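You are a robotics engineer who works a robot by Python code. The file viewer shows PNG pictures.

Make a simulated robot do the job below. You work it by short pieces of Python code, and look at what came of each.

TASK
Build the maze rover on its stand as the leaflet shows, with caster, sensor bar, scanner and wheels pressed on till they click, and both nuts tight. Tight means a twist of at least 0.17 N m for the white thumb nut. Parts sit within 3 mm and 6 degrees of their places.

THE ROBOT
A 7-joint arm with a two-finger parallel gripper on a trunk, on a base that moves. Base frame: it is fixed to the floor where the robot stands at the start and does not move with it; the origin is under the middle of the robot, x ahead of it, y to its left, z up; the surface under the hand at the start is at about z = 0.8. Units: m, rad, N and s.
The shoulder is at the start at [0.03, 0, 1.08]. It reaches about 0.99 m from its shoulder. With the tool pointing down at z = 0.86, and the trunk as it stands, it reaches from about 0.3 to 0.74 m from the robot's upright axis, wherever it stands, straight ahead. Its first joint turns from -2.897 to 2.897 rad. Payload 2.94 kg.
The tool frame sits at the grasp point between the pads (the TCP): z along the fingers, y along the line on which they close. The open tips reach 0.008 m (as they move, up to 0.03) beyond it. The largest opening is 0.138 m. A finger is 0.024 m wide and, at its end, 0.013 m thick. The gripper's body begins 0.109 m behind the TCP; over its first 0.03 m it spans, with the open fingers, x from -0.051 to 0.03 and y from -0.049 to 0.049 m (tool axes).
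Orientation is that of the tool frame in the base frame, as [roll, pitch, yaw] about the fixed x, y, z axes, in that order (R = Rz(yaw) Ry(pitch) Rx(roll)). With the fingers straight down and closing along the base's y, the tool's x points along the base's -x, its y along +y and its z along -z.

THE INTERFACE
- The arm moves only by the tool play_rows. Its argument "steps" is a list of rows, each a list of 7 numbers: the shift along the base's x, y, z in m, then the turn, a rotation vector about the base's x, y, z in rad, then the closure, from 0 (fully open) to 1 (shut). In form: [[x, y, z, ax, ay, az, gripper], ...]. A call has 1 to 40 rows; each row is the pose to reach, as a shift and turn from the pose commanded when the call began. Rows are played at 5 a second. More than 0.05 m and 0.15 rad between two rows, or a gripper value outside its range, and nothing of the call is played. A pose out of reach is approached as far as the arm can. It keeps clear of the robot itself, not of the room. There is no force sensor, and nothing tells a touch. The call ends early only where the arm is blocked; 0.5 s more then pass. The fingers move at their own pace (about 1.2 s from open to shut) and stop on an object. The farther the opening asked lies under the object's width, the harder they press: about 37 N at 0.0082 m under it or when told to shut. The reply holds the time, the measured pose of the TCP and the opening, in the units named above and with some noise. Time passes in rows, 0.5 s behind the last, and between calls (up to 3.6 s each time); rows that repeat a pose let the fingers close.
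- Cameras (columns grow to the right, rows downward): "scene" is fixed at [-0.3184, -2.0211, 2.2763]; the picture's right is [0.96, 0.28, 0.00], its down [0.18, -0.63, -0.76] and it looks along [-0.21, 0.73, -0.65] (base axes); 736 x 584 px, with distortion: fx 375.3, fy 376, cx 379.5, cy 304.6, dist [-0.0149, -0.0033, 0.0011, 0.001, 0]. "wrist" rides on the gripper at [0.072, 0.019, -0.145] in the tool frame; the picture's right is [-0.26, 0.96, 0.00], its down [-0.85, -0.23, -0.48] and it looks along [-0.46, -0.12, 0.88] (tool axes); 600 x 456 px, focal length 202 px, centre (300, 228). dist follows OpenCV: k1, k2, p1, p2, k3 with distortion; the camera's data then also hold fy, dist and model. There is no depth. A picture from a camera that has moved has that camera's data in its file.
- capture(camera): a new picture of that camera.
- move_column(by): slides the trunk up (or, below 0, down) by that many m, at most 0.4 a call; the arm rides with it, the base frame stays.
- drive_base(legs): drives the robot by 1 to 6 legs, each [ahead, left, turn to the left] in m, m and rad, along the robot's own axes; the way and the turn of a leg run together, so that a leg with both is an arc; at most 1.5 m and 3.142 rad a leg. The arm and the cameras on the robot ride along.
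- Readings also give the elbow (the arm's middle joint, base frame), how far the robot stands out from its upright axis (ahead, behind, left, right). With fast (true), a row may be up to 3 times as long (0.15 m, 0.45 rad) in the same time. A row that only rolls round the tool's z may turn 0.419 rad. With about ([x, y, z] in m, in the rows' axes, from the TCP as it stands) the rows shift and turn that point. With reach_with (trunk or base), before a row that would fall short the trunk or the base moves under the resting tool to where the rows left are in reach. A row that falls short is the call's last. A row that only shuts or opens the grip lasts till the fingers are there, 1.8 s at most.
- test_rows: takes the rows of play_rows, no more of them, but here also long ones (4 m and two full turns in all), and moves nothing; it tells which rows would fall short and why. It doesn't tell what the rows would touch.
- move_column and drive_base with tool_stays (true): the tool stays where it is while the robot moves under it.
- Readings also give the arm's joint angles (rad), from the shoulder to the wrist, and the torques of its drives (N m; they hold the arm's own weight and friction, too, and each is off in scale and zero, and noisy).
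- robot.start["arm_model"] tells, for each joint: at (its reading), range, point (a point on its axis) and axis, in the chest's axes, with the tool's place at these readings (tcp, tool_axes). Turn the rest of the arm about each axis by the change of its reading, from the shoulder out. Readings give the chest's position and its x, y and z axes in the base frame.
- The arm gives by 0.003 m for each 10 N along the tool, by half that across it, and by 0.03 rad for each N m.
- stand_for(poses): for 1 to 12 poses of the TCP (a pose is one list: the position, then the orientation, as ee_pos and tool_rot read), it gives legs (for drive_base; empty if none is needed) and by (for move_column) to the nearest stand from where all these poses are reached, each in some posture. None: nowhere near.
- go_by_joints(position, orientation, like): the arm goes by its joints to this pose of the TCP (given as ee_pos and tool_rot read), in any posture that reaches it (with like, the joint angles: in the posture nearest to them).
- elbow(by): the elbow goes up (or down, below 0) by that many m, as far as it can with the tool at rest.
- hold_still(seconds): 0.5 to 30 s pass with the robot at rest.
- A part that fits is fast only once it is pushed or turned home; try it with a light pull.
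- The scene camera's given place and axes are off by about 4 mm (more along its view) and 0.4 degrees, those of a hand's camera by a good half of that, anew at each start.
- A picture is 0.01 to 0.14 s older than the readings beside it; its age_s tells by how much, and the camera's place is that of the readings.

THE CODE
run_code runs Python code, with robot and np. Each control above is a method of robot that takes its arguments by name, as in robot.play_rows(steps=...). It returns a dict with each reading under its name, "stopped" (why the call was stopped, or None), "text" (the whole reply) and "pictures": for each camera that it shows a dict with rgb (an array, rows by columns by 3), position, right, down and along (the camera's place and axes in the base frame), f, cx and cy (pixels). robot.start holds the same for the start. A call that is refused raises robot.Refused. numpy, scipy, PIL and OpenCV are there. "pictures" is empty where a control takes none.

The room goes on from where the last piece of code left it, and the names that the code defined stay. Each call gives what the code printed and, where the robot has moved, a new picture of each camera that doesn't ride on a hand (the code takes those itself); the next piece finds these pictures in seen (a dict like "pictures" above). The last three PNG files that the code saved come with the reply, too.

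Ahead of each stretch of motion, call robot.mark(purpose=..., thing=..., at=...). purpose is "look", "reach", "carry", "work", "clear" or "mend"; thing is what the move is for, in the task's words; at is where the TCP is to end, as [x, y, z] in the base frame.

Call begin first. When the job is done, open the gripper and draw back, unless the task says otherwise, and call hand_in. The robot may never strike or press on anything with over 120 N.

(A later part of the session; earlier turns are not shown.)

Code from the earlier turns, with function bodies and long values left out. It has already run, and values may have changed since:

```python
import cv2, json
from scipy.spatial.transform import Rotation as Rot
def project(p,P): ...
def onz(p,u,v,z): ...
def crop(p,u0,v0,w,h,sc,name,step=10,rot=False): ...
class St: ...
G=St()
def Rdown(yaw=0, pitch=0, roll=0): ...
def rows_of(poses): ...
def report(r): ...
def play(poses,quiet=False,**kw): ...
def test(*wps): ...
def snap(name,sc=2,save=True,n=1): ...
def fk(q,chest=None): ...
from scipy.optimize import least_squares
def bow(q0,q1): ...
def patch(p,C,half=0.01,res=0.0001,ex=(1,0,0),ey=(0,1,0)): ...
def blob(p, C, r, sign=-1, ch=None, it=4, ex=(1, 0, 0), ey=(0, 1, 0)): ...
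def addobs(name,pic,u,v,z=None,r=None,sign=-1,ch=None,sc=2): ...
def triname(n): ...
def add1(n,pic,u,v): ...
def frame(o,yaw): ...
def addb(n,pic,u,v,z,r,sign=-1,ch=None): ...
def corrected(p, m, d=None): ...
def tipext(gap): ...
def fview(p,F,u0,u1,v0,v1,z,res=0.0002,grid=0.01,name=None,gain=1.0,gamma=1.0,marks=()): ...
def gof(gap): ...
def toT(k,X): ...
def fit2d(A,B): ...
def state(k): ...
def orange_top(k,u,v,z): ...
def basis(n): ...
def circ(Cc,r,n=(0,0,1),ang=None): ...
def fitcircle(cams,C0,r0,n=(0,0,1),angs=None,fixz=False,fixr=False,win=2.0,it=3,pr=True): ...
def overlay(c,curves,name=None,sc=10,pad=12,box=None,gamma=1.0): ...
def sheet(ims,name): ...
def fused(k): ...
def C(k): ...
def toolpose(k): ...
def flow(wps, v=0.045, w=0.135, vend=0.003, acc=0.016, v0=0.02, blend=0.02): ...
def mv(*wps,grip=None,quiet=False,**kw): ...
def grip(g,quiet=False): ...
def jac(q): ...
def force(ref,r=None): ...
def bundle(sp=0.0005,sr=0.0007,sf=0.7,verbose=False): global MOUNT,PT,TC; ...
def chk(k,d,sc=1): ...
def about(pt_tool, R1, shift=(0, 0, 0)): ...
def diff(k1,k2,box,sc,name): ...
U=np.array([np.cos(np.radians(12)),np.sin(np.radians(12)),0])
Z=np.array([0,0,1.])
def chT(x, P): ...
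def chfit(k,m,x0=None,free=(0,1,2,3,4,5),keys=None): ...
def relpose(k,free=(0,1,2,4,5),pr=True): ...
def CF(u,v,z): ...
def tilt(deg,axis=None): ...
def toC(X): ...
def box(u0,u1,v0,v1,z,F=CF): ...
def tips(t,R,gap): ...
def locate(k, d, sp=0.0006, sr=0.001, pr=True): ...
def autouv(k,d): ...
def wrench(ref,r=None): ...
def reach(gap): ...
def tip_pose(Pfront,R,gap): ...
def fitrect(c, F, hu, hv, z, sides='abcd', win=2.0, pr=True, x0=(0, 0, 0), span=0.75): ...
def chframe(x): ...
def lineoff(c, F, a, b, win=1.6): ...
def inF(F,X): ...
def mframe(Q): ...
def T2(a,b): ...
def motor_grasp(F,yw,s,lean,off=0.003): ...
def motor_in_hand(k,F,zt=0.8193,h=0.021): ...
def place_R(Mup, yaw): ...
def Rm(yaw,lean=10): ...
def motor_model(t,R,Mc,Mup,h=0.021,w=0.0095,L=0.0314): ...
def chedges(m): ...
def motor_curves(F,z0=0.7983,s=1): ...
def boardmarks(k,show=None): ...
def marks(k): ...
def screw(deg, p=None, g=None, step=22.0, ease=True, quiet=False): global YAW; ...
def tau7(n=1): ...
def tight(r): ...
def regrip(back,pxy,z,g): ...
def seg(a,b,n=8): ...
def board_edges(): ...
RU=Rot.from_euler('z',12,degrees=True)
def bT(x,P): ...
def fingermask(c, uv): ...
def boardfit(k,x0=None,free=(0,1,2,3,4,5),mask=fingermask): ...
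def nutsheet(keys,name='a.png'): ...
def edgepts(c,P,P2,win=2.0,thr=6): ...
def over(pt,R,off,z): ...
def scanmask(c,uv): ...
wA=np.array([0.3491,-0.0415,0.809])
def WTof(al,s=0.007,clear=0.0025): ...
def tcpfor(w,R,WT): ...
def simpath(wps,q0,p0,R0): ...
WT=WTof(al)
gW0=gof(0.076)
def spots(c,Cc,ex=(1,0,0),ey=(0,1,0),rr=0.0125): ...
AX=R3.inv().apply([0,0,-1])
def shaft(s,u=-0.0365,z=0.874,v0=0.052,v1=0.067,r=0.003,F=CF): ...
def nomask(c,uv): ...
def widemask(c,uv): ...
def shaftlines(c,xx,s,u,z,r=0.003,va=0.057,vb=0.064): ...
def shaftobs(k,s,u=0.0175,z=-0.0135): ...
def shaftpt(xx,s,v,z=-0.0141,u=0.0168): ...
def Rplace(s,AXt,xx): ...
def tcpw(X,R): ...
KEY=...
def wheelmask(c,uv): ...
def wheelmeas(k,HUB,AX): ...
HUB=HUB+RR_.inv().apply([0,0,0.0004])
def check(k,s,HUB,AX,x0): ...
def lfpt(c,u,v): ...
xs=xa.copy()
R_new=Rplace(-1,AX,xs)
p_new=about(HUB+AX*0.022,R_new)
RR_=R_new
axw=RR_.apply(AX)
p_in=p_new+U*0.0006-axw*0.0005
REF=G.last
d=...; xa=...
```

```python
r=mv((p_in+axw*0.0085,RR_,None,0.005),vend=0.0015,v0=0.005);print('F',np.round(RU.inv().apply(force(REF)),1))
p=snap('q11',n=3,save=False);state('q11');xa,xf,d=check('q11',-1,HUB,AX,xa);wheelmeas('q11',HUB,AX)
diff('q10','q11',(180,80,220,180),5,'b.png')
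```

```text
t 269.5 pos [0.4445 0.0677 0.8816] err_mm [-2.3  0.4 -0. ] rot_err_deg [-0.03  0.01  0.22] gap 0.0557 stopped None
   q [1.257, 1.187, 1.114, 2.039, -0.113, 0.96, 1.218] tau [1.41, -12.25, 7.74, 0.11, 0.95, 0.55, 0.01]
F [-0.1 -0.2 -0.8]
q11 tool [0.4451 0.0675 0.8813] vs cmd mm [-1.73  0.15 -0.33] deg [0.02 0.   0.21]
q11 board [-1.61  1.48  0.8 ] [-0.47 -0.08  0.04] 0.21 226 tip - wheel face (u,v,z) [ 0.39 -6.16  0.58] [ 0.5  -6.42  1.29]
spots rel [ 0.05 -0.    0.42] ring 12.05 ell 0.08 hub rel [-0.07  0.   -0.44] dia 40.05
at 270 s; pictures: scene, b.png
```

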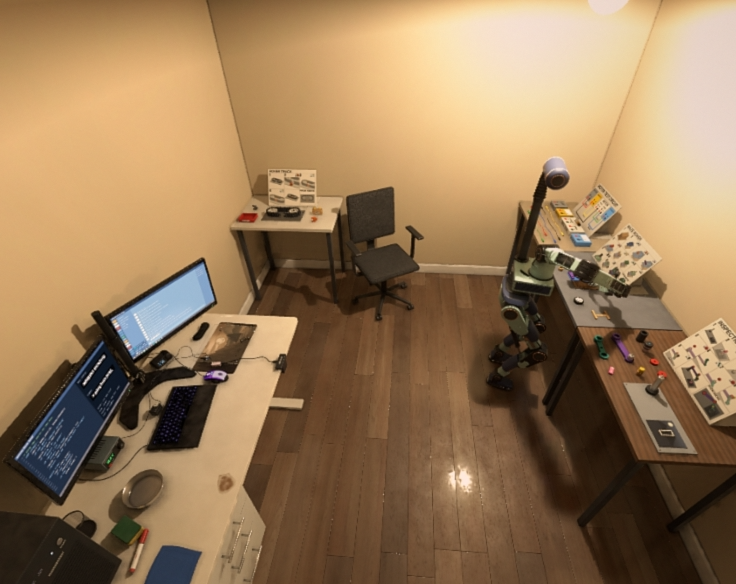

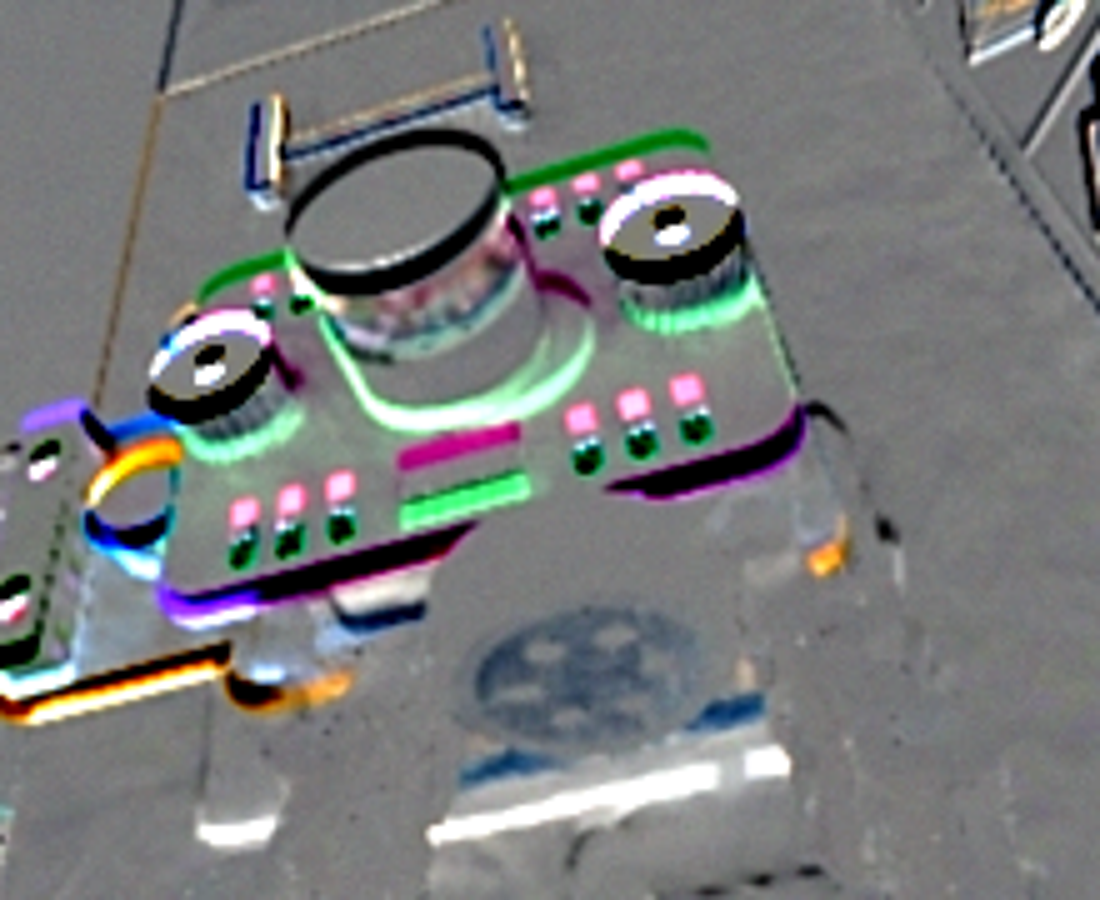

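```python
k0='q2';c0=C(k0);g0=cv2.cvtColor(c0['rgb'],cv2.COLOR_RGB2GRAY)
m=np.zeros(g0.shape,np.uint8)
cv2.fillPoly(m,[np.array([(372,4),(596,4),(596,40),(452,196),(352,70)],np.int32)],1)
cv2.fillPoly(m,[np.array([(218,8),(335,4),(335,50),(290,75),(288,102),(225,104),(214,85)],np.int32)],2)
pts=cv2.goodFeaturesToTrack(g0,300,0.02,5,mask=(m>0).astype(np.uint8)).reshape(-1,2)
X3=np.array([lfpt(c0,u,v)[1] if m[int(v),int(u)]==1 else onz(c0,u,v,0.805) for u,v in pts])
def recam(c,y):
    c2=dict(c);Rr=Rot.from_rotvec(y[3:]);c2['position']=c['position']+y[:3]
    for k_ in('right','down','along'): c2[k_]=Rr.apply(c[k_])
    return c2
C_orig=C
OV={}
def C(k): return OV[k] if k in OV else C_orig(k)
for k in['q%d'%i for i in range(1,12)]:
    c=C_orig(k);g=cv2.cvtColor(c['rgb'],cv2.COLOR_RGB2GRAY);g=np.clip(g*(g0[m>0].mean()/g[m>0].mean()),0,255).astype(np.uint8)
    p1,st,er=cv2.calcOpticalFlowPyrLK(g0,g,pts.astype(np.float32),project(c,X3).astype(np.float32),winSize=(11,11),maxLevel=1,flags=cv2.OPTFLOW_USE_INITIAL_FLOW)
    ok=st.ravel()==1
    s=least_squares(lambda y:np.r_[(project(recam(c,y),X3[ok])-p1[ok]).ravel(),y[:3]*100,y[3:]*30],np.zeros(6),loss='soft_l1',f_scale=0.08,x_scale=0.001)
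    OV[k]=recam(c,s.x)
    xq,e,n=boardfit(k,x0=np.array([-0.0008,0.002,0.0003,0,0,-0.004]),free=(0,1,5),mask=wheelmask)
    t,R=toolpose(k)
    print(k,'fit',round(np.median(abs(s.fun)),3),'board u,v',np.round(xq[:2]*1000,2),'yaw',round(np.degrees(xq[5]),2),'v at shaft',round(toC(bT(xq,[0.0168,0,0]))[1]*1000,2),'hub',np.round(toC(t+R.apply(HUB))*1000,2))
```

```text
q1 fit 0.059 board u,v [-0.65  1.64] yaw -0.61 v at shaft 1.96 hub [-38.83 -88.6  874.61]
q2 fit 0.0 board u,v [-0.54  2.3 ] yaw -0.57 v at shaft 2.63 hub [-39.   -81.67 874.31]
q3 fit 0.058 board u,v [-0.4   3.12] yaw -0.15 v at shaft 3.57 hub [-38.69 -75.12 874.23]
q4 fit 0.066 board u,v [-0.3   2.88] yaw -0.14 v at shaft 3.34 hub [-38.43 -74.63 874.46]
q5 fit 0.067 board u,v [-0.31  2.94] yaw -0.13 v at shaft 3.4 hub [-38.38 -74.57 874.6 ]
q6 fit 0.031 board u,v [-0.4   1.72] yaw -0.24 v at shaft 2.15 hub [-38.96 -80.18 874.54]
q7 fit 0.054 board u,v [-0.47  0.99] yaw -0.28 v at shaft 1.41 hub [-39.27 -87.78 874.55]
q8 fit 0.079 board u,v [-0.56  1.1 ] yaw -0.26 v at shaft 1.52 hub [-38.25 -91.14 874.63]
q9 fit 0.065 board u,v [-0.26  2.96] yaw -0.13 v at shaft 3.42 hub [-38.16 -74.68 874.38]
q10 fit 0.072 board u,v [-0.17  3.14] yaw -0.13 v at shaft 3.6 hub [-37.9  -74.47 874.52]
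q11 fit 0.034 board u,v [-0.57  1.66] yaw -0.13 v at shaft 2.13 hub [-38.37 -80.39 873.43]
at 270 s; pictures: none, as the robot has not moved
```

```python
def refine(k):
    c=C_orig(k);g=cv2.cvtColor(c['rgb'],cv2.COLOR_RGB2GRAY);g=np.clip(g*(g0[m>0].mean()/g[m>0].mean()),0,255).astype(np.uint8)
    p1,st,er=cv2.calcOpticalFlowPyrLK(g0,g,pts.astype(np.float32),project(c,X3).astype(np.float32),winSize=(11,11),maxLevel=1,flags=cv2.OPTFLOW_USE_INITIAL_FLOW)
    ok=st.ravel()==1
    s=least_squares(lambda y:np.r_[(project(recam(c,y),X3[ok])-p1[ok]).ravel(),y[:3]*100,y[3:]*30],np.zeros(6),loss='soft_l1',f_scale=0.08,x_scale=0.001)
    OV[k]=recam(c,s.x)
    xq,e,n=boardfit(k,x0=np.array([-0.0008,0.002,0.0003,0,0,-0.004]),free=(0,1,5),mask=wheelmask);t,R=toolpose(k)
    bv=toC(bT(xq,[0.0168,0,0]))[1]*1000;h=toC(t+R.apply(HUB))*1000
    print(k,'board v',round(bv,2),'hub',np.round(h,2),'hub-board',round(h[1]-bv,2),'lag',round((t-G.p)@axw*1000,2),'F',np.round(RU.inv().apply(force(REF)),1))
robot.mark(purpose='mend',thing='wheel',at=[float(x) for x in p_in+axw*0.0145])
p_in=p_in-Z*0.0003
r=mv((p_in-axw*0.003,RR_,None,0.004),vend=0.002,v0=0.003,quiet=True)
p=snap('q12',n=3,save=False);REF=G.last;refine('q12');xa,xf,d=check('q12',-1,HUB,AX,np.array([-0.0005,0.001,0.0003,0,0,-0.004]))
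if np.hypot(d[0],d[2])<0.0011:
    robot.mark(purpose='work',thing='wheel',at=[float(x) for x in p_in+axw*0.0145])
    r=mv((p_in+axw*0.024,RR_,None,0.0025),vend=0.002,v0=0.002,quiet=True)
    p=snap('q13',n=3,save=False);refine('q13')
    r=mv((p_in+axw*0.0132,RR_,None,0.004),vend=0.001,v0=0.004,quiet=True)
    p=snap('q14',n=3,save=False);refine('q14')
    diff('q13','q14',(180,80,220,180),5,'b.png')
```

```text
q12 board v 1.5 hub [-39.02 -92.17 873.58] hub-board -93.67 lag 0.55 F [0. 0. 0.]
q12 board [-0.71  0.92  0.48] [-0.02 -0.34 -0.21] 0.26 251 tip - wheel face (u,v,z) [0.79 4.66 0.67] [0.89 4.53 0.96]
at 270 s; pictures: scene
```

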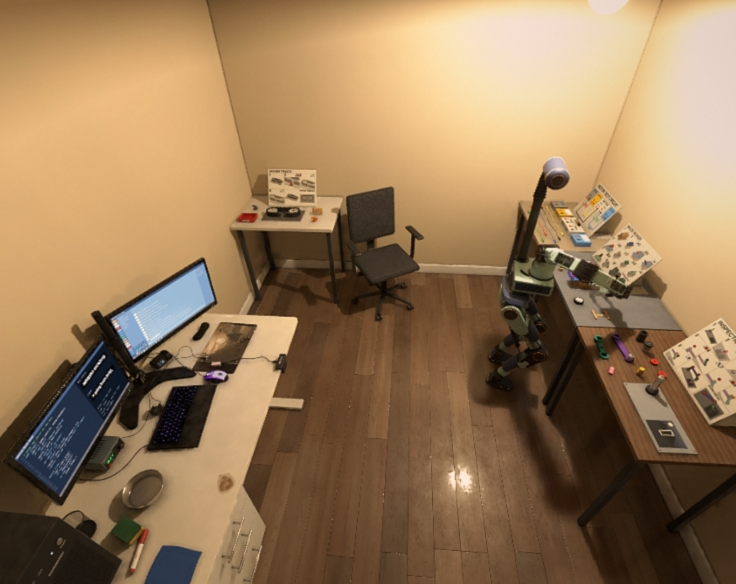

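```python
p_in=p_in+U*0.0003+Z*0.0003
robot.mark(purpose='work',thing='wheel',at=[float(x) for x in p_in+axw*0.0145])
r=mv((p_in+axw*0.0005,RR_,None,0.002),(p_in+axw*0.008,RR_,None,0.002),vend=0.002,v0=0.002,quiet=True)
p=snap('q13a',n=3,save=False);refine('q13a')
if force(REF)@axw<5:
    r=mv((p_in+axw*0.024,RR_,None,0.0025),vend=0.002,v0=0.002,quiet=True)
    p=snap('q13',n=3,save=False);refine('q13')
    r=mv((p_in+axw*0.0130,RR_,None,0.004),vend=0.001,v0=0.004,quiet=True)
    p=snap('q14',n=3,save=False);refine('q14')
    diff('q13','q14',(180,80,220,180),5,'b.png')
```

```text
q13a board v 2.35 hub [-38.28 -80.09 873.96] hub-board -82.44 lag 1.63 F [ 0.4  0.2 -0.4]
q13 board v 3.53 hub [-38.04 -74.56 874.37] hub-board -78.09 lag -8.82 F [ 5.  20.9 -5.1]
q14 board v 3.4 hub [-37.86 -75.41 874.74] hub-board -78.8 lag 1.32 F [0.1 0.1 0.5]
at 274 s; pictures: scene, b.png
```

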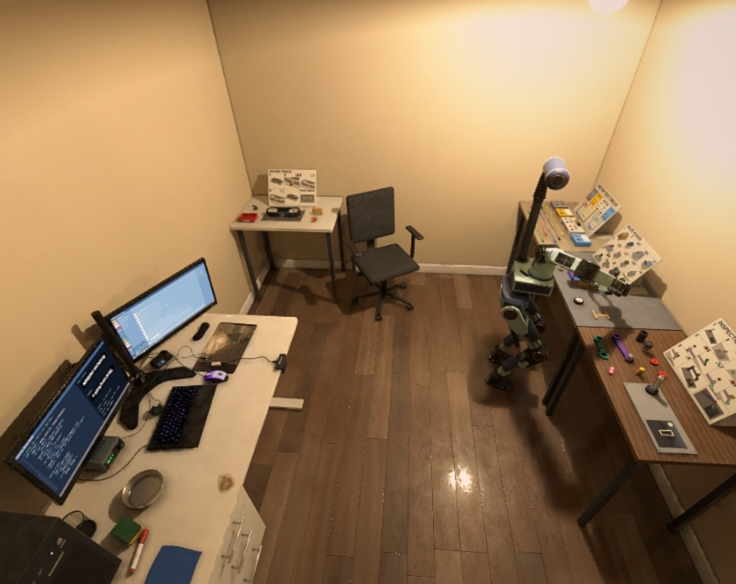

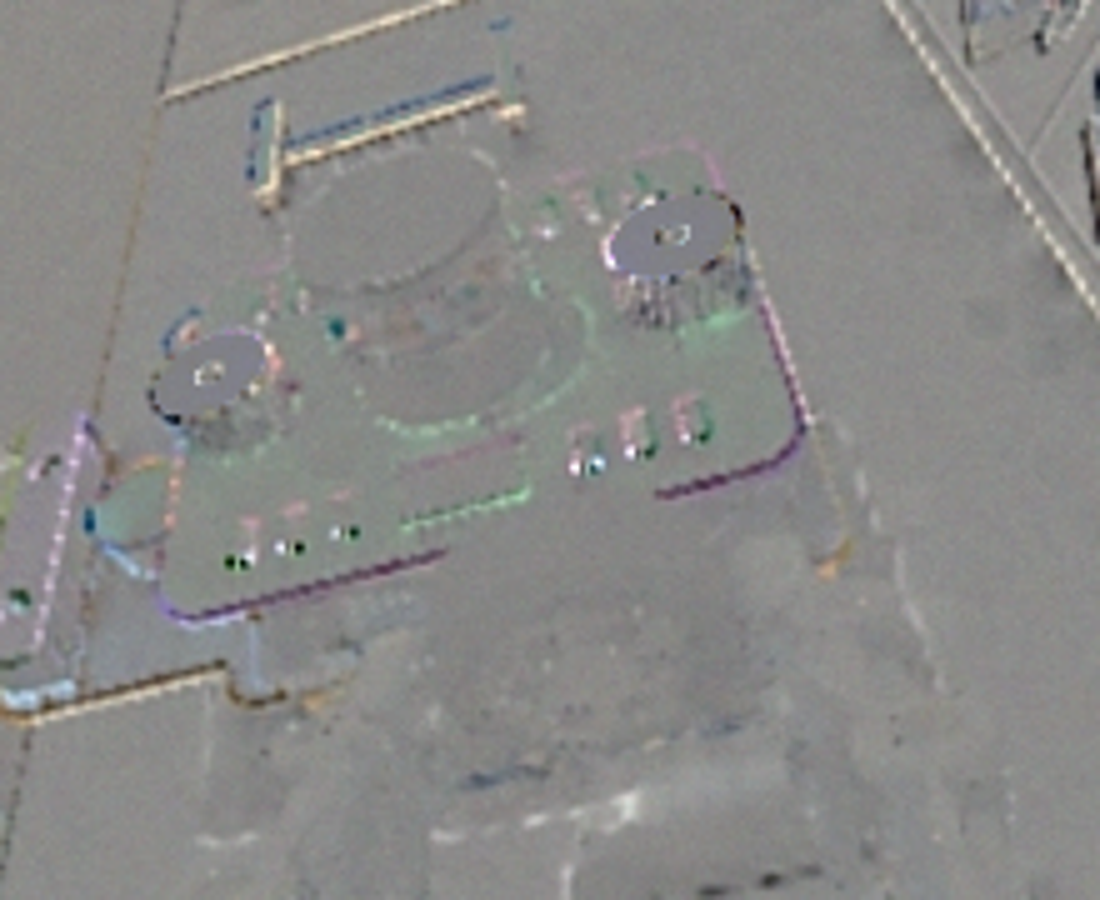

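```python
r=mv((p_in+axw*0.0112,RR_,None,0.001),vend=0.001,v0=0.001,quiet=True)
p=snap('q15',n=4,save=False);refine('q15')
diff('q14','q15',(180,80,220,180),5,'b.png')
```

```text
q15 board v 2.29 hub [-37.93 -76.78 874.56] hub-board -79.07 lag 1.74 F [ 0.4 -0.6 -0.5]
at 275 s; pictures: scene, b.png
```

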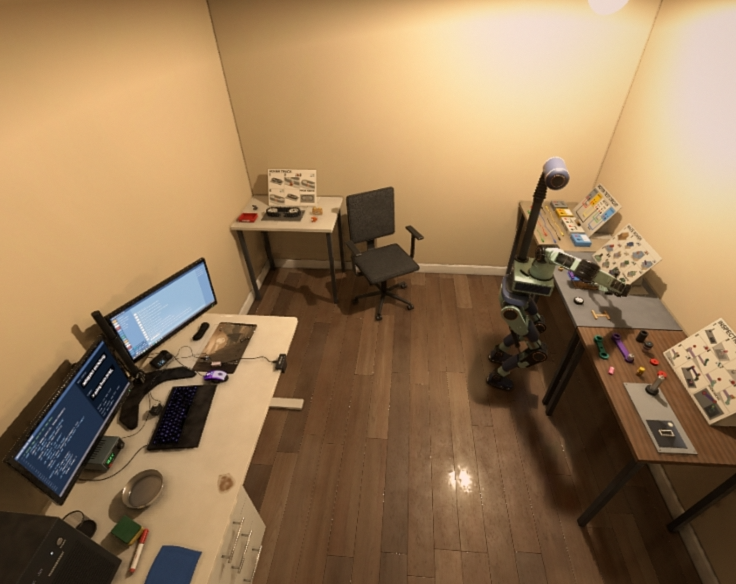

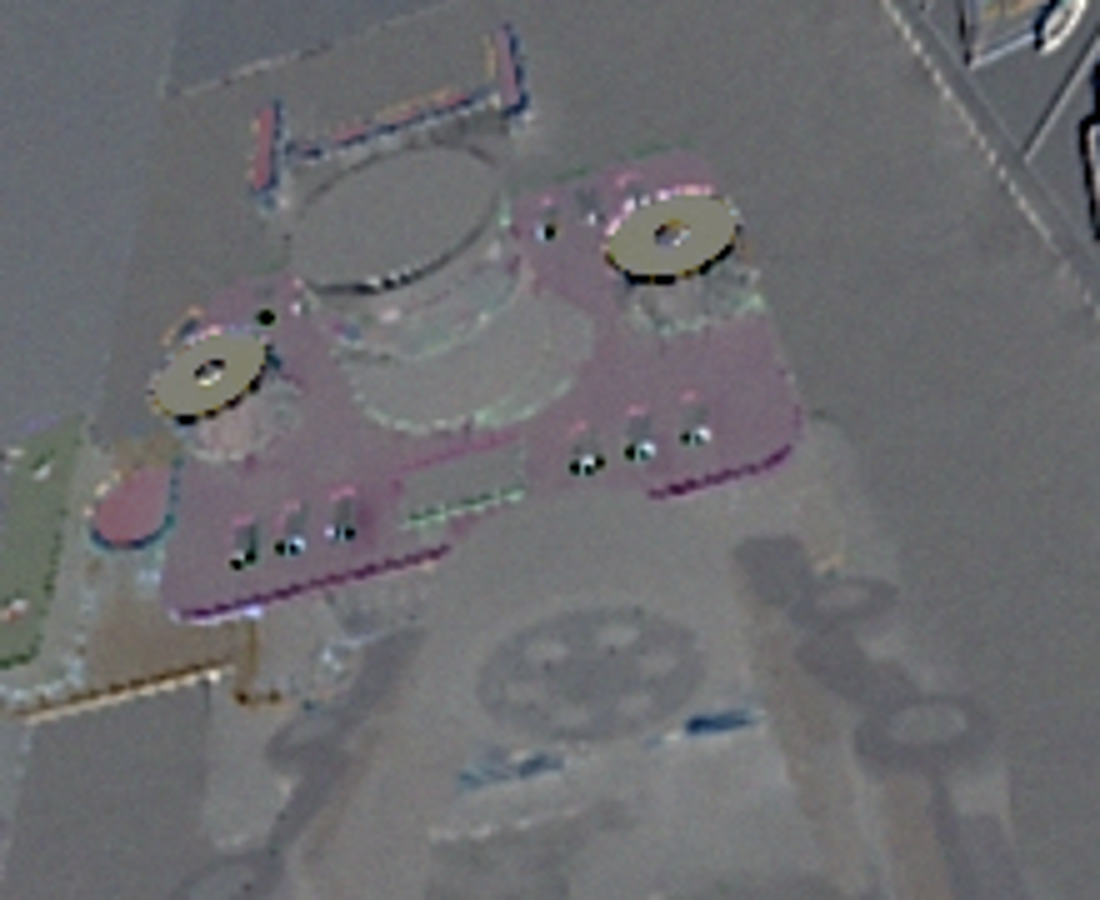

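```python
r=mv((p_in+axw*0.0100,RR_,None,0.001),vend=0.001,v0=0.001,quiet=True)
p=snap('q16',n=4,save=False);refine('q16')
diff('q15','q16',(180,80,220,180),5,'b.png');report(r)
```

```text
q16 board v 2.21 hub [-37.91 -76.93 874.46] hub-board -79.13 lag 2.78 F [-0.2 -4.8  0.5]
t 275.7 pos [0.4448 0.0714 0.8823] err_mm [-2.   2.6  0.7] rot_err_deg [-0.03  0.01  0.17] gap 0.0557 stopped None
   q [1.255, 1.183, 1.119, 2.046, -0.11, 0.953, 1.223] tau [2.18, -12.26, 6.79, -2.37, 0.82, 0.59, -0.1]
at 276 s; pictures: scene, b.png
```

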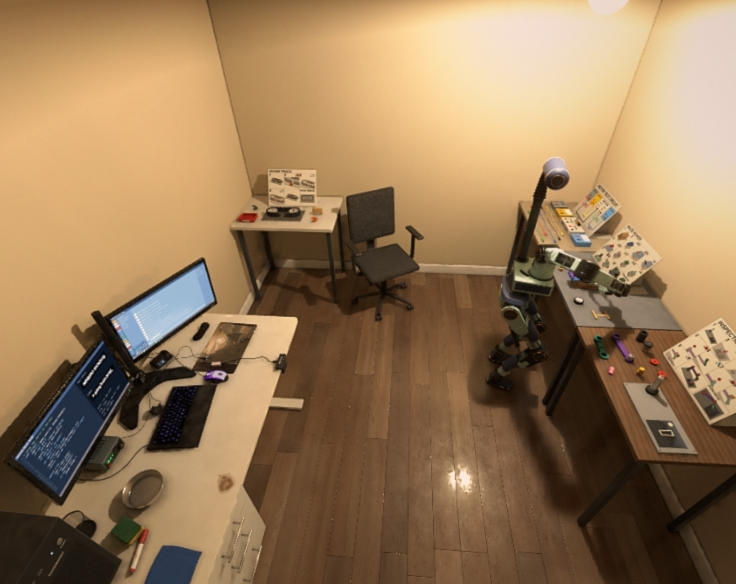

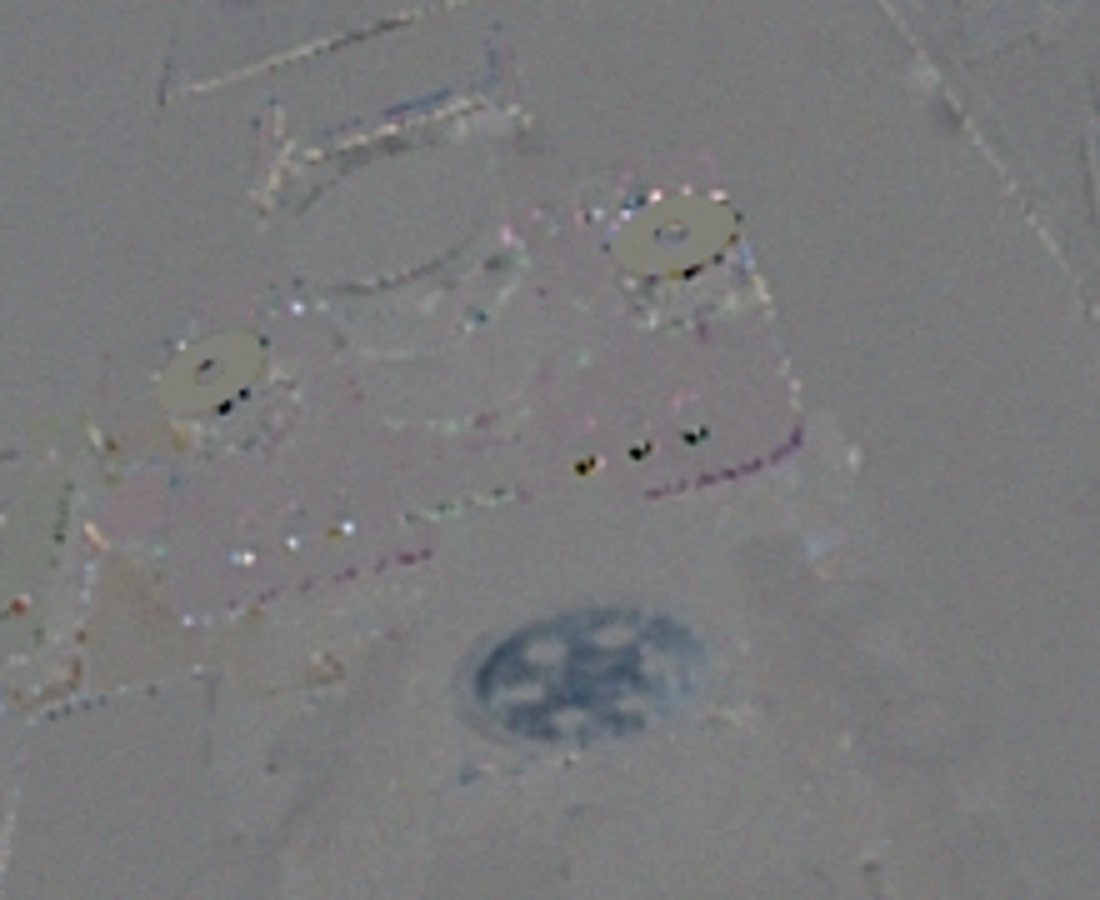

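```python
robot.mark(purpose='clear',thing='wheel',at=[float(x) for x in p_in-axw*0.022])
r=mv((p_in+axw*0.0128,RR_,None,0.002),vend=0.0015,v0=0.002,grip=gof(0.074),quiet=True)
r=mv((p_in-axw*0.024+Z*0.004,RR_,gof(0.076)),vend=0.010,v0=0.008)
p=snap('r0',n=3,save=False);c=C('r0')
crop(c,190,80,200,180,5,'a.png')
RL_=Rdown(102,-59.6)
for ya in(85,102,120):
    RpA=Rdown(ya,30);pA=tcpfor(wA,RpA,WT)
    dR=(RpA*G.R.inv()).as_rotvec();print('yaw',ya,'turn',np.round(np.degrees(np.linalg.norm(dR))),np.round(dR/np.linalg.norm(dR),2))
    Rv=Rdown(5,0,-45)
    seq=[(np.array([0.42,-0.02,0.92]),Rv),(pA+Z*0.04,RpA),(pA,RpA),(pA+Z*0.04,RpA),(np.array([0.36,0.08,0.99]),Rdown(102,0)),(tcpw(CF(-0.0372,0.125,0.93),Rdown(102,-45)),Rdown(102,-45)),(tcpw(CF(-0.0372,0.112,0.874),RL_),RL_),(tcpw(CF(-0.0372,0.07,0.874),RL_),RL_)]
    test(*seq)
    q=np.array(G.last['joint angles']);pp,Rp=G.p,G.R
    for p_,R_ in seq:
        Q=simpath([(p_,R_)],q,pp,Rp);q=Q[-1,:7];pp,Rp=p_,R_;pts_=fk(q)[2]
        print('  ',np.round(p_,3),np.round(q,2),'maxerr',round(Q[:,7].max(),3),'q4max',round(Q[:,3].max(),2),'elbow',np.round(pts_[3],2),'wrist',np.round(pts_[5],2))
```

```text
t 277.8 pos [0.452  0.036  0.8853] err_mm [-1.7  0.4 -0.3] rot_err_deg [-0.03  0.01  0.17] gap 0.0762 stopped None
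   q [1.292, 1.19, 1.112, 1.977, -0.124, 1.045, 1.199] tau [-0.03, -13.1, 7.71, -0.66, 1.27, 0.58, 0.01]
yaw 85 turn 168.0 [ 0.04 -0.71  0.71]
would fall short: row 2, 3, 4, 5, 6, 7, 8 (row 2: joint 4 at its end (1 is at the shoulder); short by 0.062 m and 1.466 rad; another posture of the arm reaches the last pose; with reach_with the robot looks for a place from which the rows are in reach)
   [ 0.42 -0.02  0.92] [ 0.4   0.63  1.07  2.31 -1.13  1.47  1.36] maxerr 0.0 q4max 2.31 elbow [ 0.32 -0.06  1.36] wrist [0.4  0.17 1.11]
   [ 0.348 -0.05   0.874] [ 1.84  0.94  1.41  2.46 -0.61  0.81 -1.42] maxerr 0.441 q4max 2.55 elbow [ 0.05 -0.29  1.29] wrist [ 0.34 -0.19  1.11]
   [ 0.348 -0.05   0.834] [ 1.76  0.98  1.25  2.46 -0.72  0.71 -1.4 ] maxerr 0.0 q4max 2.46 elbow [ 0.08 -0.3   1.27] wrist [ 0.34 -0.19  1.07]
   [ 0.348 -0.05   0.874] [ 1.85  0.94  1.41  2.46 -0.62  0.81 -1.41] maxerr 0.0 q4max 2.46 elbow [ 0.05 -0.29  1.29] wrist [ 0.34 -0.19  1.11]
   [0.36 0.08 0.99] [ 1.61  0.42  2.11  2.38 -0.42  1.03 -1.  ] maxerr 0.0 q4max 2.52 elbow [ 0.12 -0.13  1.42] wrist [0.36 0.08 1.26]
   [0.399 0.292 0.94 ] [ 1.56 -0.84  2.39  1.58 -0.06  1.42 -0.89] maxerr 0.0 q4max 2.35 elbow [0.12 0.29 1.3 ] wrist [0.36 0.48 1.13]
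   [0.402 0.282 0.881] [ 1.58 -1.1   2.42  1.47 -0.09  1.49 -0.82] maxerr 0.0 q4max 1.56 elbow [0.13 0.33 1.22] wrist [0.35 0.51 1.02]
   [0.41  0.241 0.881] [ 1.57 -1.06  2.4   1.61 -0.12  1.39 -0.83] maxerr 0.0 q4max 1.61 elbow [0.12 0.33 1.24] wrist [0.36 0.47 1.02]
yaw 102 turn 180.0 [-0.15  0.69 -0.71]
would fall short: row 5, 6, 7, 8 (row 5: joint 6, 7 at its end (1 is at the shoulder); short by 0.072 m and 0.314 rad; another posture of the arm reaches the last pose; with reach_with the robot looks for a place from which the rows are in reach)
   [ 0.42 -0.02  0.92] [ 0.4   0.63  1.07  2.31 -1.13  1.47  1.36] maxerr 0.0 q4max 2.31 elbow [ 0.32 -0.06  1.36] wrist [0.4  0.17 1.11]
   [ 0.351 -0.05   0.874] [ 1.72  1.08  1.44  2.36 -0.71  1.04 -1.51] maxerr 0.373 q4max 2.55 elbow [ 0.09 -0.32  1.25] wrist [ 0.38 -0.18  1.11]
   [ 0.351 -0.05   0.834] [ 1.67  1.13  1.31  2.36 -0.81  0.97 -1.5 ] maxerr 0.0 q4max 2.36 elbow [ 0.1  -0.33  1.23] wrist [ 0.38 -0.18  1.07]
   [ 0.351 -0.05   0.874] [ 1.72  1.09  1.44  2.36 -0.72  1.04 -1.51] maxerr 0.0 q4max 2.36 elbow [ 0.09 -0.32  1.24] wrist [ 0.38 -0.18  1.11]
   [0.36 0.08 0.99] [ 1.51  0.5   2.06  2.38 -0.5   1.07 -0.91] maxerr 0.0 q4max 2.47 elbow [ 0.14 -0.15  1.4 ] wrist [0.36 0.08 1.26]
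   [0.399 0.292 0.94 ] [ 1.53 -0.87  2.33  1.58 -0.02  1.41 -0.93] maxerr 0.0 q4max 2.35 elbow [0.11 0.29 1.3 ] wrist [0.36 0.48 1.13]
   [0.402 0.282 0.881] [ 1.55 -1.13  2.37  1.47 -0.05  1.49 -0.86] maxerr 0.0 q4max 1.56 elbow [0.12 0.34 1.21] wrist [0.35 0.51 1.02]
   [0.41  0.241 0.881] [ 1.54 -1.09  2.34  1.61 -0.07  1.38 -0.88] maxerr 0.0 q4max 1.61 elbow [0.11 0.33 1.23] wrist [0.36 0.47 1.02]
yaw 120 turn 167.0 [-0.25  0.66 -0.71]
would fall short: row 5, 6, 7, 8 (row 5: joint 6, 7 at its end (1 is at the shoulder); short by 0.055 m and 0.227 rad; another posture of the arm reaches the last pose; with reach_with the robot looks for a place from which the rows are in reach)
   [ 0.42 -0.02  0.92] [ 0.4   0.63  1.07  2.31 -1.13  1.47  1.36] maxerr 0.0 q4max 2.31 elbow [ 0.32 -0.06  1.36] wrist [0.4  0.17 1.11]
   [ 0.353 -0.049  0.874] [ 1.58  1.17  1.46  2.27 -0.77  1.23 -1.66] maxerr 0.312 q4max 2.55 elbow [ 0.13 -0.33  1.22] wrist [ 0.42 -0.17  1.11]
   [ 0.353 -0.049  0.834] [ 1.54  1.22  1.35  2.27 -0.86  1.17 -1.66] maxerr 0.0 q4max 2.27 elbow [ 0.14 -0.34  1.2 ] wrist [ 0.42 -0.17  1.07]
   [ 0.353 -0.049  0.874] [ 1.58  1.17  1.46  2.27 -0.77  1.24 -1.66] maxerr 0.0 q4max 2.27 elbow [ 0.13 -0.33  1.22] wrist [ 0.42 -0.17  1.11]
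   [0.36 0.08 0.99] [ 1.45  0.55  2.04  2.38 -0.55  1.1  -0.85] maxerr 0.0 q4max 2.44 elbow [ 0.15 -0.17  1.4 ] wrist [0.36 0.08 1.26]
   [0.399 0.292 0.94 ] [ 1.51 -0.88  2.29  1.58  0.01  1.41 -0.95] maxerr 0.0 q4max 2.35 elbow [0.11 0.29 1.29] wrist [0.36 0.48 1.13]
   [0.402 0.282 0.881] [ 1.53 -1.15  2.34  1.47 -0.02  1.49 -0.88] maxerr 0.0 q4max 1.56 elbow [0.11 0.34 1.21] wrist [0.35 0.51 1.02]
   [0.41  0.241 0.881] [ 1.52 -1.1   2.31  1.61 -0.04  1.38 -0.9 ] maxerr 0.0 q4max 1.61 elbow [0.11 0.33 1.22] wrist [0.36 0.47 1.02]
at 278 s; pictures: scene, a.png
```

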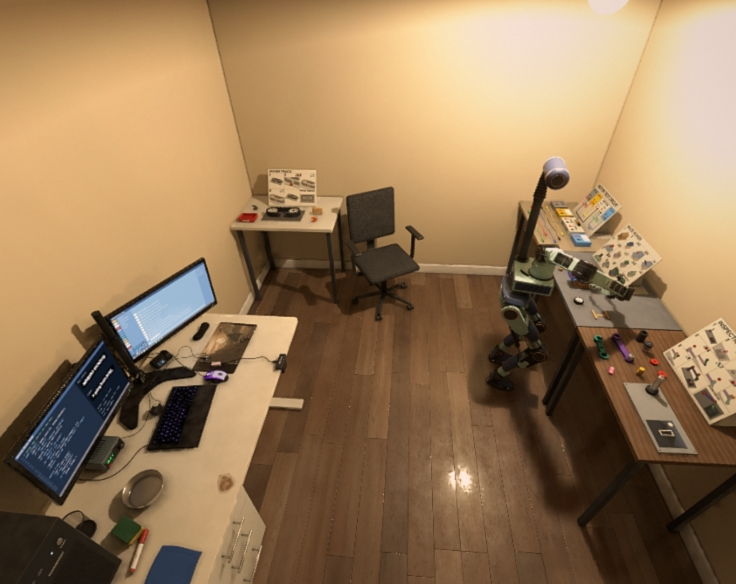

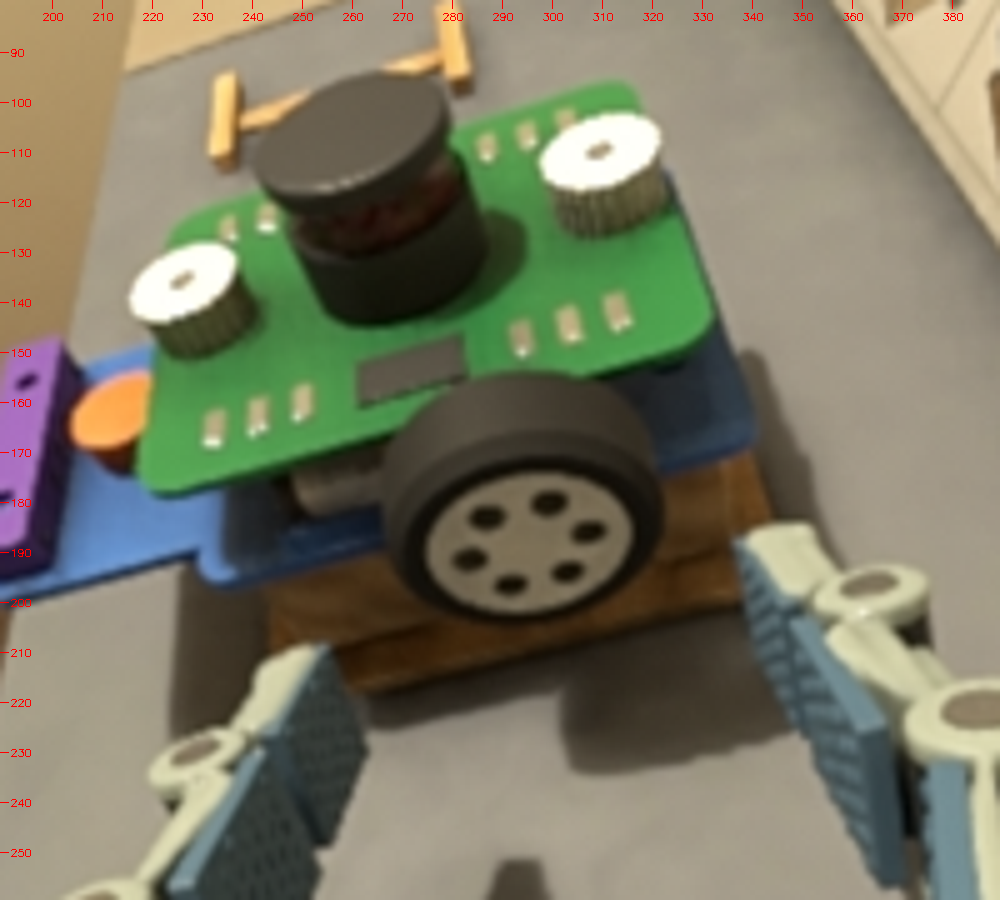

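```python
for ya in(85,102):
    RpA=Rdown(ya,30);pA=tcpfor(wA,RpA,WT)
    Rv=Rdown(12,0,45)
    seq=[(np.array([0.42,-0.015,0.91]),Rv),(pA+Z*0.04,RpA),(pA,RpA),(pA+Z*0.04,RpA),(np.array([0.37,0.08,0.99]),Rdown(102,0)),(tcpw(CF(-0.0372,0.125,0.94),Rdown(102,-45)),Rdown(102,-45)),(tcpw(CF(-0.0372,0.112,0.874),RL_),RL_),(tcpw(CF(-0.0372,0.07,0.874),RL_),RL_)]
    print(ya,np.round(Rv.apply([0,0,1]),2));test(*seq)
    q=np.array(G.last['joint angles']);pp,Rp=G.p,G.R
    for p_,R_ in seq:
        Q=simpath([(p_,R_)],q,pp,Rp);q=Q[-1,:7];pp,Rp=p_,R_;pts_=fk(q)[2]
        print('  ',np.round(p_,3),np.round(q,2),'maxerr',round(Q[:,7].max(),3),'q4max',round(Q[:,3].max(),2),'elbow',np.round(pts_[3],2),'wrist',np.round(pts_[5],2))
```

```text
85 [-0.15  0.69 -0.71]
would fall short: row 5, 6, 7, 8 (row 5: joint 4 at its end (1 is at the shoulder); short by 0.086 m and 2.932 rad; another posture of the arm reaches the last pose; with reach_with the robot looks for a place from which the rows are in reach)
   [ 0.42  -0.015  0.91 ] [ 1.54  1.36  1.5   2.1  -0.63  1.23  0.12] maxerr 0.0 q4max 2.1 elbow [ 0.14 -0.35  1.15] wrist [ 0.46 -0.2   1.1 ]
   [ 0.348 -0.05   0.874] [ 1.86  1.6   1.68  2.46 -1.09  1.33 -0.92] maxerr 0.0 q4max 2.46 elbow [ 0.03 -0.35  1.08] wrist [ 0.34 -0.19  1.11]
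   [ 0.348 -0.05   0.834] [ 1.87  1.64  1.56  2.46 -1.21  1.29 -0.94] maxerr 0.0 q4max 2.46 elbow [ 0.03 -0.35  1.06] wrist [ 0.34 -0.19  1.07]
   [ 0.348 -0.05   0.874] [ 1.86  1.6   1.68  2.46 -1.09  1.33 -0.92] maxerr 0.0 q4max 2.46 elbow [ 0.03 -0.35  1.08] wrist [ 0.34 -0.19  1.11]
   [0.37 0.08 0.99] [ 1.13  0.98  2.    2.36 -0.87  1.42 -0.48] maxerr 0.0 q4max 2.51 elbow [ 0.25 -0.25  1.29] wrist [0.37 0.08 1.26]
   [0.399 0.292 0.95 ] [-0.4   1.01  1.1   1.58 -1.01  1.96 -0.07] maxerr 0.0 q4max 2.33 elbow [0.38 0.15 1.26] wrist [0.36 0.48 1.14]
   [0.402 0.282 0.881] [-0.61  1.15  0.81  1.47 -1.03  1.99 -0.07] maxerr 0.0 q4max 1.56 elbow [0.36 0.21 1.21] wrist [0.35 0.51 1.02]
   [0.41  0.241 0.881] [-0.51  1.1   0.81  1.61 -1.04  1.93 -0.05] maxerr 0.0 q4max 1.61 elbow [0.38 0.19 1.22] wrist [0.36 0.47 1.02]
102 [-0.15  0.69 -0.71]
would fall short: row 5, 6, 7, 8 (row 5: joint 6, 7 at its end (1 is at the shoulder); short by 0.075 m and 0.332 rad; another posture of the arm reaches the last pose; with reach_with the robot looks for a place from which the rows are in reach)
   [ 0.42  -0.015  0.91 ] [ 1.54  1.36  1.5   2.1  -0.63  1.23  0.12] maxerr 0.0 q4max 2.1 elbow [ 0.14 -0.35  1.15] wrist [ 0.46 -0.2   1.1 ]
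   [ 0.351 -0.05   0.874] [ 1.72  1.64  1.7   2.36 -1.06  1.49 -1.14] maxerr 0.0 q4max 2.36 elbow [ 0.08 -0.36  1.06] wrist [ 0.38 -0.18  1.11]
   [ 0.351 -0.05   0.834] [ 1.74  1.69  1.59  2.36 -1.16  1.46 -1.17] maxerr 0.0 q4max 2.36 elbow [ 0.08 -0.36  1.04] wrist [ 0.38 -0.18  1.07]
   [ 0.351 -0.05   0.874] [ 1.72  1.64  1.7   2.36 -1.06  1.49 -1.14] maxerr 0.0 q4max 2.36 elbow [ 0.08 -0.36  1.06] wrist [ 0.38 -0.18  1.11]
   [0.37 0.08 0.99] [ 1.12  1.01  2.    2.36 -0.88  1.44 -0.46] maxerr 0.0 q4max 2.45 elbow [ 0.26 -0.25  1.29] wrist [0.37 0.08 1.26]
   [0.399 0.292 0.95 ] [-0.39  1.02  1.12  1.58 -1.02  1.97 -0.06] maxerr 0.0 q4max 2.33 elbow [0.38 0.15 1.26] wrist [0.36 0.48 1.14]
   [0.402 0.282 0.881] [-0.61  1.15  0.81  1.47 -1.03  1.99 -0.07] maxerr 0.0 q4max 1.56 elbow [0.36 0.21 1.21] wrist [0.35 0.51 1.02]
   [0.41  0.241 0.881] [-0.51  1.1   0.81  1.61 -1.04  1.93 -0.05] maxerr 0.0 q4max 1.61 elbow [0.38 0.19 1.22] wrist [0.36 0.47 1.02]
at 278 s; pictures: scene
```

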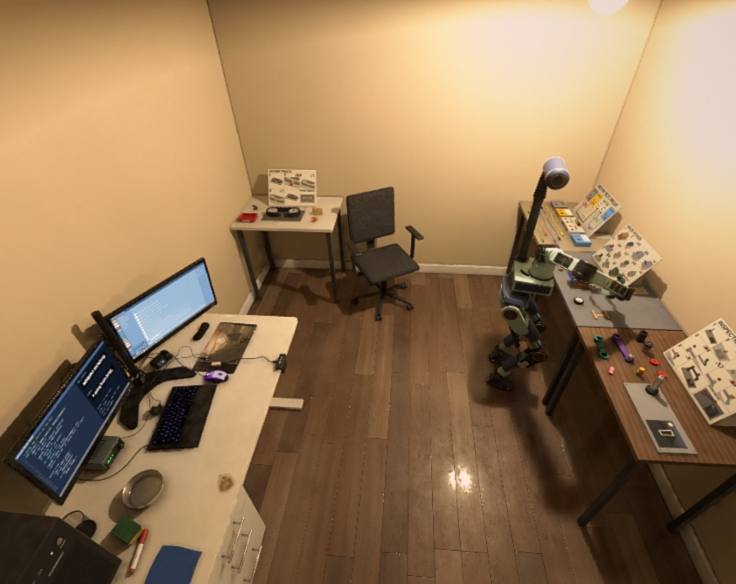

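```python
wA=np.array([0.3490,-0.0410,0.809])
RpA=Rdown(92,30);pA=tcpfor(wA,RpA,WT)
W=[(np.array([0.42,-0.018,0.91]),Rdown(12,0,45),gW0),(pA+Z*0.05+[0.006,0,0],Rdown(86,29,3),None),(pA+Z*0.035,RpA,None)]
ps=flow(W,vend=0.005,v0=0.02,w=0.145);print(len(ps));tr=robot.test_rows(steps=rows_of(ps[:40]));print(tr['text'])
for n_,k_ in dict(KEY,t1=[0.012,0.051,0.028],t2=[0.012,-0.051,0.028],t3=[-0.012,0.051,0.028],t4=[-0.012,-0.051,0.028]).items():
    if n_=='wheel': continue
    P=np.array([toC(p_+R_.apply(k_)) for p_,R_,g_ in ps]);print(n_,'min z',P[:,2].min().round(3),'max v',P[:,1].max().round(3),'at',P[P[:,1].argmax()].round(3))
if 'every row' in tr['text']:
    robot.mark(purpose='reach',thing='wheel',at=[float(x) for x in pA])
    r=play(ps)
    p=snap('r1',n=3);c=C('r1');t1,R1=state('r1')
    Cw1,rw=fitcircle([c],wA*[1,1,0]+Z*0.8197,0.0203,fixz=True)
    w=Cw1*[1,1,0]
    overlay(c,[circ(Cw1,rw),circ(w+Z*0.817,0.028),circ(w+Z*0.8017,0.028)]+tips(t1,R1,0.076),'a.png',sc=8,pad=10,gamma=0.7)
```

```text
23
every row is in reach
cam min z 0.958 max v -0.215 at [-0.025 -0.215  1.025]
camtip min z 0.934 max v -0.19 at [-0.022 -0.19   1.037]
kn+ min z 0.908 max v -0.147 at [-0.043 -0.147  0.986]
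kn- min z 0.883 max v -0.172 at [-0.114 -0.172  0.905]
b1 min z 0.903 max v -0.184 at [-0.154 -0.184  1.018]
b2 min z 0.896 max v -0.207 at [-0.111 -0.207  0.988]
t1 min z 0.838 max v -0.096 at [ 0.003 -0.096  0.893]
t2 min z 0.838 max v -0.102 at [-0.092 -0.102  0.879]
t3 min z 0.85 max v -0.108 at [-0.009 -0.108  0.894]
t4 min z 0.846 max v -0.114 at [-0.09  -0.114  0.859]
t 282.9 pos [ 0.3467 -0.0488  0.8692] err_mm [-2.6  0.8  0.6] rot_err_deg [ 0.08 -0.03  0.15] gap 0.0762 stopped None
   q [1.806, 1.641, 1.669, 2.423, -1.103, 1.4, -1.005] tau [0.14, -9.98, 7.13, 0.94, 0.84, -0.33, 0.02]
r1 tool [ 0.3475 -0.0484  0.8689] vs cmd mm [-1.78  1.2   0.33] deg [ 0.06 -0.01  0.2 ]
circle [ 0.3481 -0.0405  0.8197] dia 0.0408 med px 0.09 n 62
at 283 s; pictures: scene, r1.png, a.png
```

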